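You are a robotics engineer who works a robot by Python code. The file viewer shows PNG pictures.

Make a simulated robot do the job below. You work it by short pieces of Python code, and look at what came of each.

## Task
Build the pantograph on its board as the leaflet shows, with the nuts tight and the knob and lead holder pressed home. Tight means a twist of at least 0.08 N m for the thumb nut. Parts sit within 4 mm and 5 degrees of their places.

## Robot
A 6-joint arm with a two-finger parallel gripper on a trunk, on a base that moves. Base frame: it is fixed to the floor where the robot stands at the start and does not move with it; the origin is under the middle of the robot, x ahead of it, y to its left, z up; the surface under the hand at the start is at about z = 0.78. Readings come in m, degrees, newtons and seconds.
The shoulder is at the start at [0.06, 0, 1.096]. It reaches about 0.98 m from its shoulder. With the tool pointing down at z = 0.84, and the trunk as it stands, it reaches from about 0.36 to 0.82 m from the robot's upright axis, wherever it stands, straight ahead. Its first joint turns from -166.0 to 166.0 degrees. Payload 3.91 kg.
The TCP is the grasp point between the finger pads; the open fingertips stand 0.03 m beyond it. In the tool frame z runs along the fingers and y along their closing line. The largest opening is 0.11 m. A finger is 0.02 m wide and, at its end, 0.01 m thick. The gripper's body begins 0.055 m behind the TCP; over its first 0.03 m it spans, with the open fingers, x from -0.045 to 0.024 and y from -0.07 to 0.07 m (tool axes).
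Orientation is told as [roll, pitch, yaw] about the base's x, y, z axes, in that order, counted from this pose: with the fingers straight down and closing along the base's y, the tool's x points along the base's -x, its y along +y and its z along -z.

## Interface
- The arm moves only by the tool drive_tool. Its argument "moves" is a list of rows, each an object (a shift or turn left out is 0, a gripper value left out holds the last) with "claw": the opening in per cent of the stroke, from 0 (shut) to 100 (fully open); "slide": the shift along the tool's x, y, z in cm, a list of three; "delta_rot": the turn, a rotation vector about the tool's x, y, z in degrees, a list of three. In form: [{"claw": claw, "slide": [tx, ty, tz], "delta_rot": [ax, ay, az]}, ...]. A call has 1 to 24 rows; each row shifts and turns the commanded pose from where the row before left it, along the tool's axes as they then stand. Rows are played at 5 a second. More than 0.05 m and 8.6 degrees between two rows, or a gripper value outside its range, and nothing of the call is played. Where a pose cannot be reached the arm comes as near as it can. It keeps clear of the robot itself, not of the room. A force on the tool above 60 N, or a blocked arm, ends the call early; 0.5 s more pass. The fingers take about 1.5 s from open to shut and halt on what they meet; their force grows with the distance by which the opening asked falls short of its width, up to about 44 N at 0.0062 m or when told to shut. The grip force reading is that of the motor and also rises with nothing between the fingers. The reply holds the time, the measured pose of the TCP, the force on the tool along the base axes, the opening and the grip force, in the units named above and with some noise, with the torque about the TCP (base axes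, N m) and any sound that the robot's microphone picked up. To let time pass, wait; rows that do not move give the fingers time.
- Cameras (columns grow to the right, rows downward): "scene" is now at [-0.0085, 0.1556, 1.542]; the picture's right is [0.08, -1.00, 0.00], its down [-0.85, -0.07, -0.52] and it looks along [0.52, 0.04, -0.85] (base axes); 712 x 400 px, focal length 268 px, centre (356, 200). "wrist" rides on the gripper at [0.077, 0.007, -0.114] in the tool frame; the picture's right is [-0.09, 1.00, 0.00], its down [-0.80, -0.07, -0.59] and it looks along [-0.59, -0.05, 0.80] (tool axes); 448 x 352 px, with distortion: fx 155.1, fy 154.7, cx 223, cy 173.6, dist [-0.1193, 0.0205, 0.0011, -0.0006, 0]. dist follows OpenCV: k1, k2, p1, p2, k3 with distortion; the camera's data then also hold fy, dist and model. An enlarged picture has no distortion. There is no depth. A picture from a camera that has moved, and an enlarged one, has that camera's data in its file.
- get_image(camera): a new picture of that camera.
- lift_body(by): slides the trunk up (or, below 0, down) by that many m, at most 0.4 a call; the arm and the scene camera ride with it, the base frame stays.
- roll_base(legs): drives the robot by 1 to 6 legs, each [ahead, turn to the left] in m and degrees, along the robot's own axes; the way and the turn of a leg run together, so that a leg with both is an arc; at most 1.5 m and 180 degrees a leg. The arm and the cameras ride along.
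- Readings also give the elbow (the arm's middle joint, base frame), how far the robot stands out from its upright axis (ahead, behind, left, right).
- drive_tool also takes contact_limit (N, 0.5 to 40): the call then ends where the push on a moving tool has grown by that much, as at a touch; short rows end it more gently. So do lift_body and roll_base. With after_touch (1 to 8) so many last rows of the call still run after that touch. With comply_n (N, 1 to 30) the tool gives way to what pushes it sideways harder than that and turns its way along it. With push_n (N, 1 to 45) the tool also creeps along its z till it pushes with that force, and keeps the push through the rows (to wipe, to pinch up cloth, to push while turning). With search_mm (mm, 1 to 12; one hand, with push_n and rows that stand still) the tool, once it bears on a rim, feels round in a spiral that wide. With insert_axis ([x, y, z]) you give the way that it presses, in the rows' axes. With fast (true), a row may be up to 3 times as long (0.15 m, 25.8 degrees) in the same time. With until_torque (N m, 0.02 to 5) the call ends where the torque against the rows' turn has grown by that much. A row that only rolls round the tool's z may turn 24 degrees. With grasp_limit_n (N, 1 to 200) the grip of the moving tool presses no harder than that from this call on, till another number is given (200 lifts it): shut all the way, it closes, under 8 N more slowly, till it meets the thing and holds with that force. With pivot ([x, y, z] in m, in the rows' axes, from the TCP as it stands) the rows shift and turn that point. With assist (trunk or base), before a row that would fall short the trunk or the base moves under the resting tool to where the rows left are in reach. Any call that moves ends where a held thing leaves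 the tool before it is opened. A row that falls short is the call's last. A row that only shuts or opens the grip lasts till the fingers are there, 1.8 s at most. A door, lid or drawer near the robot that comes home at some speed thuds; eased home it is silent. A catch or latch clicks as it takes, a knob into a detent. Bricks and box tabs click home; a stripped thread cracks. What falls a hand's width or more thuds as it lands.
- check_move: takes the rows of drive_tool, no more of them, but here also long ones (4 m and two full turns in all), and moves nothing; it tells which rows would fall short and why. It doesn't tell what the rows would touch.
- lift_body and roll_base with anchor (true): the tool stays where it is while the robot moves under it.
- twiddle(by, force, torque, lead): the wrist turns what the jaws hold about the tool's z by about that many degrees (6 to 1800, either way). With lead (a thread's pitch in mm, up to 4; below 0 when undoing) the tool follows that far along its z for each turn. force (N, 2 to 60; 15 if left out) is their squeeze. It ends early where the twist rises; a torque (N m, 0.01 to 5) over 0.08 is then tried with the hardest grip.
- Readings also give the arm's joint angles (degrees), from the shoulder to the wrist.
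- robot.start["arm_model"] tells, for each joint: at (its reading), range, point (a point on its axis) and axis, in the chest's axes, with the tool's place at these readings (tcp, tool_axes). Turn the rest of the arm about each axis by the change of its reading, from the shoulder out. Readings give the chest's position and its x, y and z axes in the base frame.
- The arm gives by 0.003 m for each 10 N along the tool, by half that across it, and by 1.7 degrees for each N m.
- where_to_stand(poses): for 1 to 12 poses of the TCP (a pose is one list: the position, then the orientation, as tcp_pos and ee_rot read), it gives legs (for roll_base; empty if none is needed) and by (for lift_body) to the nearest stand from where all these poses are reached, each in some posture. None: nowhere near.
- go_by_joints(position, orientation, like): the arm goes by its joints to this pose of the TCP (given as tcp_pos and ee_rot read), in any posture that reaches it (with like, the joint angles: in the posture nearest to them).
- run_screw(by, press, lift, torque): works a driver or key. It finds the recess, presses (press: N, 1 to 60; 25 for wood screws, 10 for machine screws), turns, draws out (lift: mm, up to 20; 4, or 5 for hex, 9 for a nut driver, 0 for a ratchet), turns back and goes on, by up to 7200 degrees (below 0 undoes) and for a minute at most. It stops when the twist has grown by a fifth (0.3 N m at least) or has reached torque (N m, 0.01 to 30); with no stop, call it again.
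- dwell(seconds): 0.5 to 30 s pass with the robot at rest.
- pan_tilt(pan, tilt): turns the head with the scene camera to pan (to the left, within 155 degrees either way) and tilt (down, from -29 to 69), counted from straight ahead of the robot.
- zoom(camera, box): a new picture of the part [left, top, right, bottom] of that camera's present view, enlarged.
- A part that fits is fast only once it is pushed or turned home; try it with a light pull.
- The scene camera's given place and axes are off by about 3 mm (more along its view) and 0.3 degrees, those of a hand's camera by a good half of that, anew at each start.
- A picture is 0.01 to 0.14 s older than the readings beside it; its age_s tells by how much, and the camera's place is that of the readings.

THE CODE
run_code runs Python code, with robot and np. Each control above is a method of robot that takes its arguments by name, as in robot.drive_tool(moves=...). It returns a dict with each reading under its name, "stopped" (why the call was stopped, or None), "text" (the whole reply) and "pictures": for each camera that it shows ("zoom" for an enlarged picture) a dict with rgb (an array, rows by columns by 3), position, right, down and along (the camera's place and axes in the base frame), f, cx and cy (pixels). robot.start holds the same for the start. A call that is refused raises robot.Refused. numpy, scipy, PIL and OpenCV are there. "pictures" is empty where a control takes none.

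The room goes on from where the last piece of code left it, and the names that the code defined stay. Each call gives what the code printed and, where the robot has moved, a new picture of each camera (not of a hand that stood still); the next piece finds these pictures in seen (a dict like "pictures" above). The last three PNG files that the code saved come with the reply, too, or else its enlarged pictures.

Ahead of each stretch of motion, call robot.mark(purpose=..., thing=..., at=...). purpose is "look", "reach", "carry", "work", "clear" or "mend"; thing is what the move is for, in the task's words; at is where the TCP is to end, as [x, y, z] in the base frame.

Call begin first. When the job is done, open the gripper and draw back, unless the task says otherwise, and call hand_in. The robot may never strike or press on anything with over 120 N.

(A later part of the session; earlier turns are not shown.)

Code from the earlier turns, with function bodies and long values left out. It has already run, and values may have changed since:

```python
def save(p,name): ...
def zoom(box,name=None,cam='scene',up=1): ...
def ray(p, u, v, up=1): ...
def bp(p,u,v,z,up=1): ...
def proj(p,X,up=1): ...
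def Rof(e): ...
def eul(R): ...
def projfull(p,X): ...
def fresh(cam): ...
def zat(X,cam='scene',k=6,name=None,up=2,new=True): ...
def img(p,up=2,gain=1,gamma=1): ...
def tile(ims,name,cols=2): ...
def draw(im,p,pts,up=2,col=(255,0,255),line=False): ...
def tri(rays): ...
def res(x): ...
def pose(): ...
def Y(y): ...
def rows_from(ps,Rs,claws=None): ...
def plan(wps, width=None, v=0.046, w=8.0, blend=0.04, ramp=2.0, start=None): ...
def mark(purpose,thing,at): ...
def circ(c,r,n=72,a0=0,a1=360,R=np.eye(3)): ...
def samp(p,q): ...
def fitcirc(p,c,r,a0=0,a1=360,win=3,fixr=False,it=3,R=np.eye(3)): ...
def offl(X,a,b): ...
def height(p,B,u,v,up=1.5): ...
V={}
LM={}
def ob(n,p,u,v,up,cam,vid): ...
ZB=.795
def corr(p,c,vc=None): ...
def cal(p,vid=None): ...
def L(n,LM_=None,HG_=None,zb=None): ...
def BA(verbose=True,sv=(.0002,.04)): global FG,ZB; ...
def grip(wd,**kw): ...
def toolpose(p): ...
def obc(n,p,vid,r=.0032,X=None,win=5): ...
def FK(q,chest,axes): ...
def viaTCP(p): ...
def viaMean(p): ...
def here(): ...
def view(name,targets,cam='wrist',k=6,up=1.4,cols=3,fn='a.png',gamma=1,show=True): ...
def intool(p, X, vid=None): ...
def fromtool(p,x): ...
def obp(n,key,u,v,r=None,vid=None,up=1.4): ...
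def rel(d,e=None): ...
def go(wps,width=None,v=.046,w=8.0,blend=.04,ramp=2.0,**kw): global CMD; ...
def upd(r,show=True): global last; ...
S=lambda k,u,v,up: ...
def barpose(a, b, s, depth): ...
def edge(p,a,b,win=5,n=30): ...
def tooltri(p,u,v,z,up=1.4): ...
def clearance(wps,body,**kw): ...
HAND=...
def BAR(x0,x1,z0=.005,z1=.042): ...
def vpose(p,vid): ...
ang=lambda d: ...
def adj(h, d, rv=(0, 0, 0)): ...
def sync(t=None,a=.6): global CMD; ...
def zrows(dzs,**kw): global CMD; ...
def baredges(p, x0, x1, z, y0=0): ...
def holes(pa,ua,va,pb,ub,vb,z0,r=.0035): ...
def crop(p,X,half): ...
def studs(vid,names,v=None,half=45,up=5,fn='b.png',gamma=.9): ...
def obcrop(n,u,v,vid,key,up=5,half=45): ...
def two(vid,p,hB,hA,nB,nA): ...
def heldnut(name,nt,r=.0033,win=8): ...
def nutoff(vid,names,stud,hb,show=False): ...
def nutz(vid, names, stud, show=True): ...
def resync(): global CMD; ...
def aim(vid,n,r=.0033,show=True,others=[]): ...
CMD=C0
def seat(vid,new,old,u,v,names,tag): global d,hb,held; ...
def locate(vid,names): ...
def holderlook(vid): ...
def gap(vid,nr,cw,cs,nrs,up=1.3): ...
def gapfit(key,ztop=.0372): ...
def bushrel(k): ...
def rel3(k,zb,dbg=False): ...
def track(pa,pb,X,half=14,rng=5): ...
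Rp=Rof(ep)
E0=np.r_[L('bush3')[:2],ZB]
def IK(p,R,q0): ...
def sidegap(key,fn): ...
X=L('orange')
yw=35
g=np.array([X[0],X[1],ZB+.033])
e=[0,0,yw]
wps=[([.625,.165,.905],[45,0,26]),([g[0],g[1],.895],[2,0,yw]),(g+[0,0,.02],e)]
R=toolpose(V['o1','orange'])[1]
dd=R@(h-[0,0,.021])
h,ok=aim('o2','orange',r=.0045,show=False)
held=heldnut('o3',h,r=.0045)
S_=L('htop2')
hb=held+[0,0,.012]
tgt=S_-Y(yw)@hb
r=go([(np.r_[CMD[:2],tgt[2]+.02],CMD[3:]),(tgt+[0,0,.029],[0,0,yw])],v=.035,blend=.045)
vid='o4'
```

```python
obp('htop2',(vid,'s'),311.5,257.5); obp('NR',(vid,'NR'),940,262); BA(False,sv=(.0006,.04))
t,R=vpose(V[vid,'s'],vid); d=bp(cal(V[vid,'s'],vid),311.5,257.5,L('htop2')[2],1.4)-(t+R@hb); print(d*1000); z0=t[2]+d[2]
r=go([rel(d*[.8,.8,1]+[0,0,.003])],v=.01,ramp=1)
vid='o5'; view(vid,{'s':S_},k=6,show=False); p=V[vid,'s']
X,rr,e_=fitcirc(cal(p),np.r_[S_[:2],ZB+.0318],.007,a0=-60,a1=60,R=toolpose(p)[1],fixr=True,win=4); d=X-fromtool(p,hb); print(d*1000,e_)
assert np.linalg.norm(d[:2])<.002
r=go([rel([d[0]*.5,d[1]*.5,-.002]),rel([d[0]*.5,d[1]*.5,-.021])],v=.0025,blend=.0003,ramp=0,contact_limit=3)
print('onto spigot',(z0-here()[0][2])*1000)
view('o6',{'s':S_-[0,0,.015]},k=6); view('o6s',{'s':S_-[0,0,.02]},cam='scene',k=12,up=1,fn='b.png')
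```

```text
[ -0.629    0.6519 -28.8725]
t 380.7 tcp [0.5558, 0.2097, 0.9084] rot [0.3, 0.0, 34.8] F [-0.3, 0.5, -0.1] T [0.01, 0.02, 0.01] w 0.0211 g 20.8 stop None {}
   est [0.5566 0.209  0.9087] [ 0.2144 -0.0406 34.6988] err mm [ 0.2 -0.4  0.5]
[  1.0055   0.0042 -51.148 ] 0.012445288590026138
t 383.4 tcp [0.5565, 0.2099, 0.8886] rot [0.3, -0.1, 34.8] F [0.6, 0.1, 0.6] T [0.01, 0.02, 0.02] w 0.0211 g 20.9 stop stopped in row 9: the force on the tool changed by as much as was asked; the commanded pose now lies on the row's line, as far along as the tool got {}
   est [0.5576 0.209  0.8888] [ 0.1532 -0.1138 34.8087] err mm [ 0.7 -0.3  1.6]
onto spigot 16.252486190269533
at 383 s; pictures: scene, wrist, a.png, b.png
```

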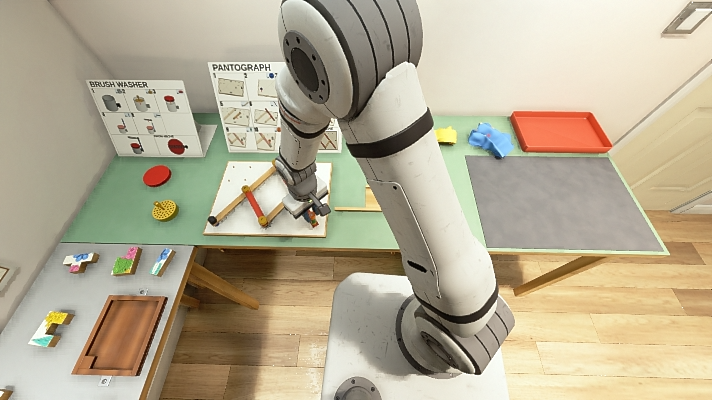

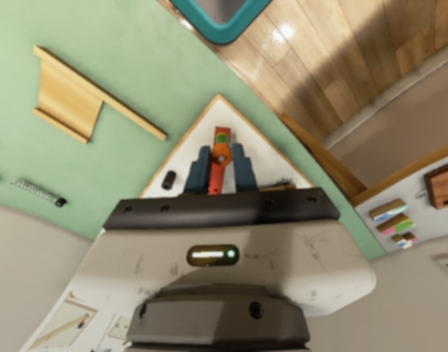

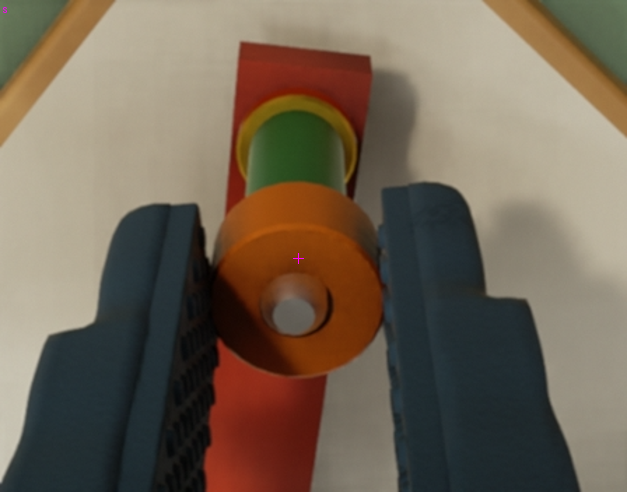

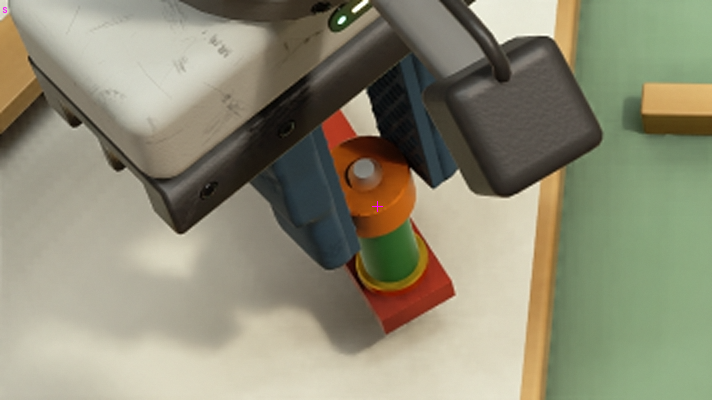

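```python
end=[.58,0.0,1.03]
mark('clear','orange weight',end); grip(.04)
r=go([rel([0,0,.09]),(end,[0,0,35])],width=.08,v=.035)
view('fin',{'all':np.array([.69,.35,.8])},cam='scene',k=4.2,up=2,fn='a.png')
view('fin',{'A':L('A'),'M':L('M'),'B':L('B'),'T':L('T'),'E':L('E')+[0,0,.04],'P':L('P')},cam='scene',k=11,show=False)
ims=[]
for n,h_,r_ in (('A',.039,.0033),('M',.039,.0033),('B',.039,.0033),('T',.039,.0033),('E',.0793,.0025),('P',.040,.007)):
    q=cal(V['fin',n],'q5s'); N=np.r_[L(n)[:2],ZB+h_]; X,rr,e_=fitcirc(q,N,r_,win=4,fixr=True); print(n,np.round((X-N)*1000,1),round(e_,2))
    c=crop(q,N-[0,0,h_/3],100); ims.append(draw(img(c,1.6),c,[N],1.6))
tile(ims,'b.png',6)
view('finw',{'E':L('E')+[0,0,.04],'B':L('B')+[0,0,.02],'A':L('A')+[0,0,.02]},k=6,fn='c.png')
```

```text
t 384.1 tcp [0.5566, 0.2099, 0.8884] rot [0.3, -0.1, 34.8] F [0.2, -0.2, 0.5] T [0.0, 0.01, -0.02] w 0.0399 g 0.1 stop None {'mean force': [-0.01, -0.19, 0.32]}
t 386.7 tcp [0.5812, 0.001, 1.032] rot [0.2, -0.1, 35.2] F [-0.1, -0.2, -0.1] T [-0.01, 0.03, -0.02] w 0.0802 g 0.1 stop None {}
   est [0.5819 0.0004 1.0322] [ 0.1589 -0.0238 35.0645] err mm [1.9 0.4 2.2]
A [0.8 0.2 0. ] 0.06
M [0.2 0.3 0. ] 0.08
B [ 0.1 -0.2  0. ] 0.04
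T [-0.5 -0.5  0. ] 0.05
E [-0.7  0.8  0. ] 0.04
P [0.2 0.3 0. ] 0.12
at 387 s; pictures: scene, wrist, a.png, b.png, c.png
```

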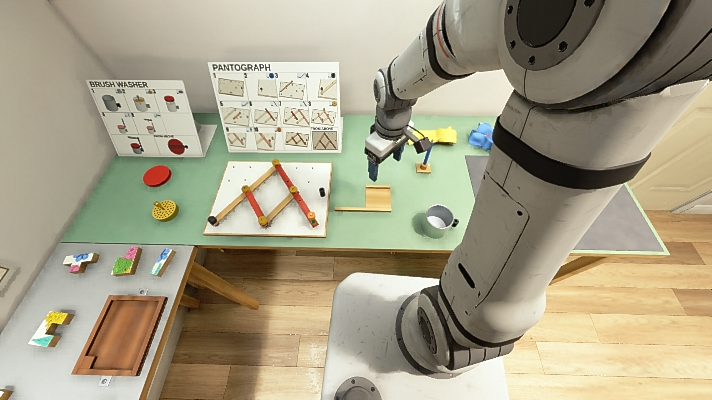

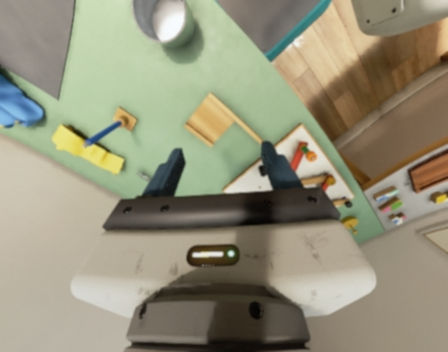

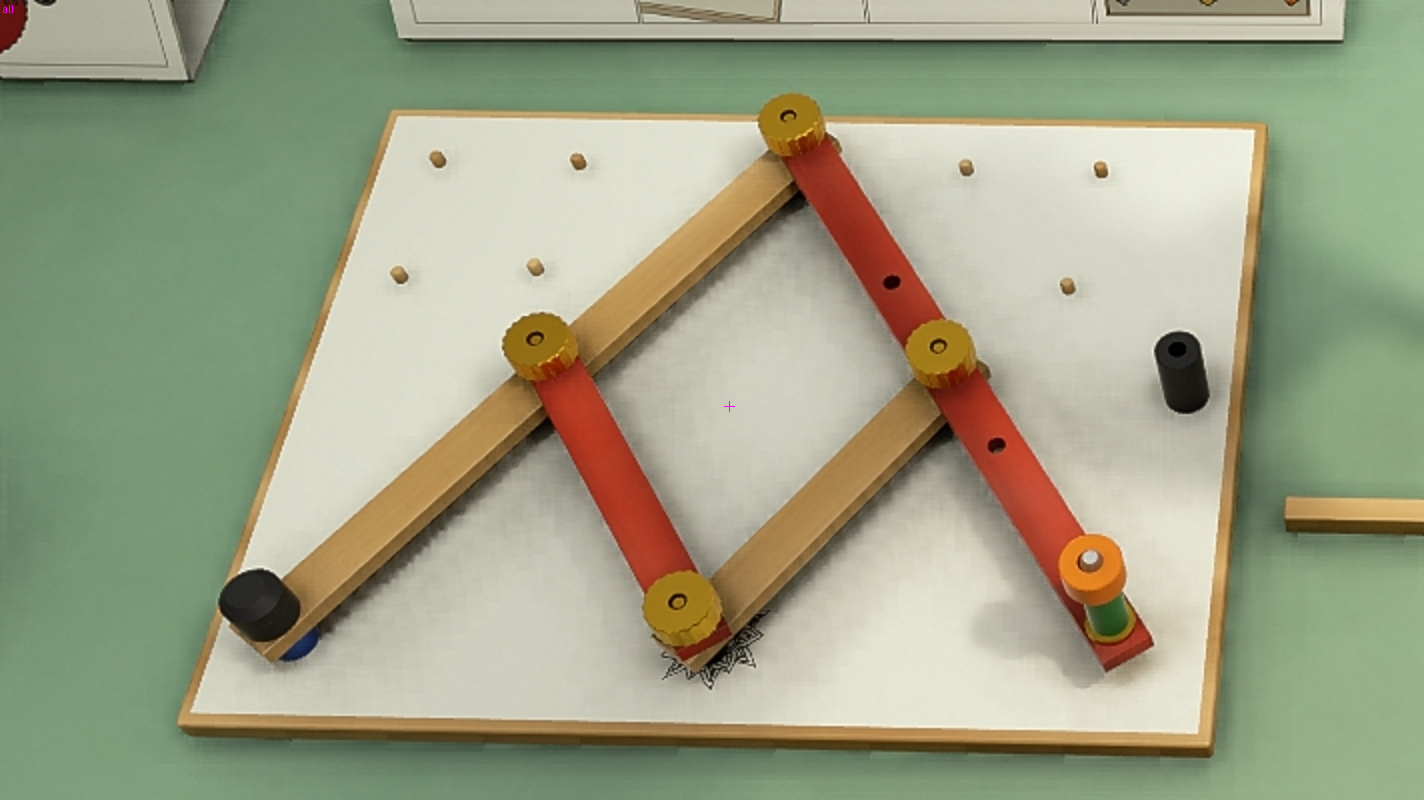

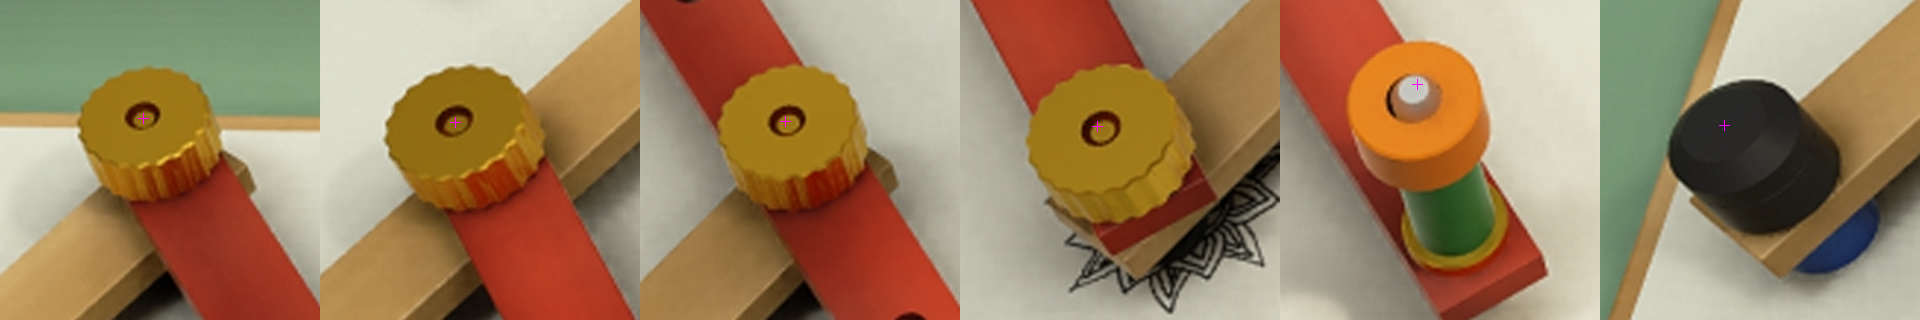

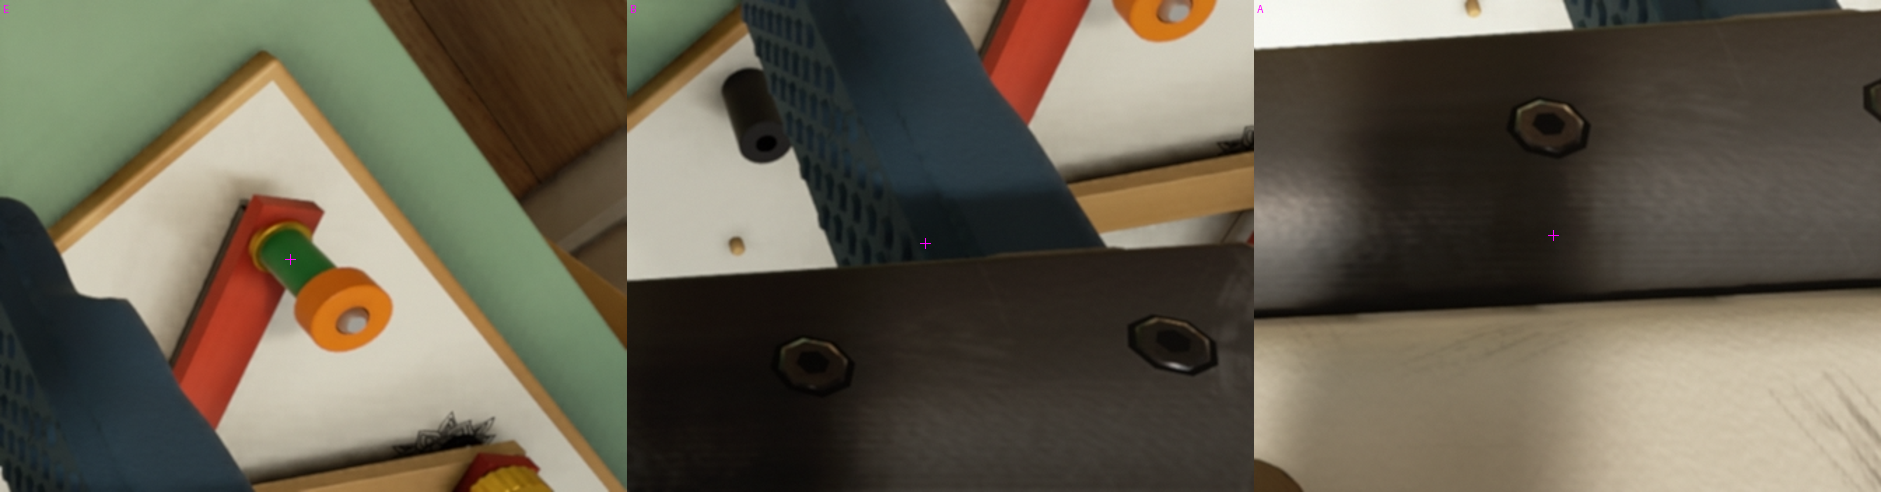

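Request:
hand_in()

```text
Handed in.
```

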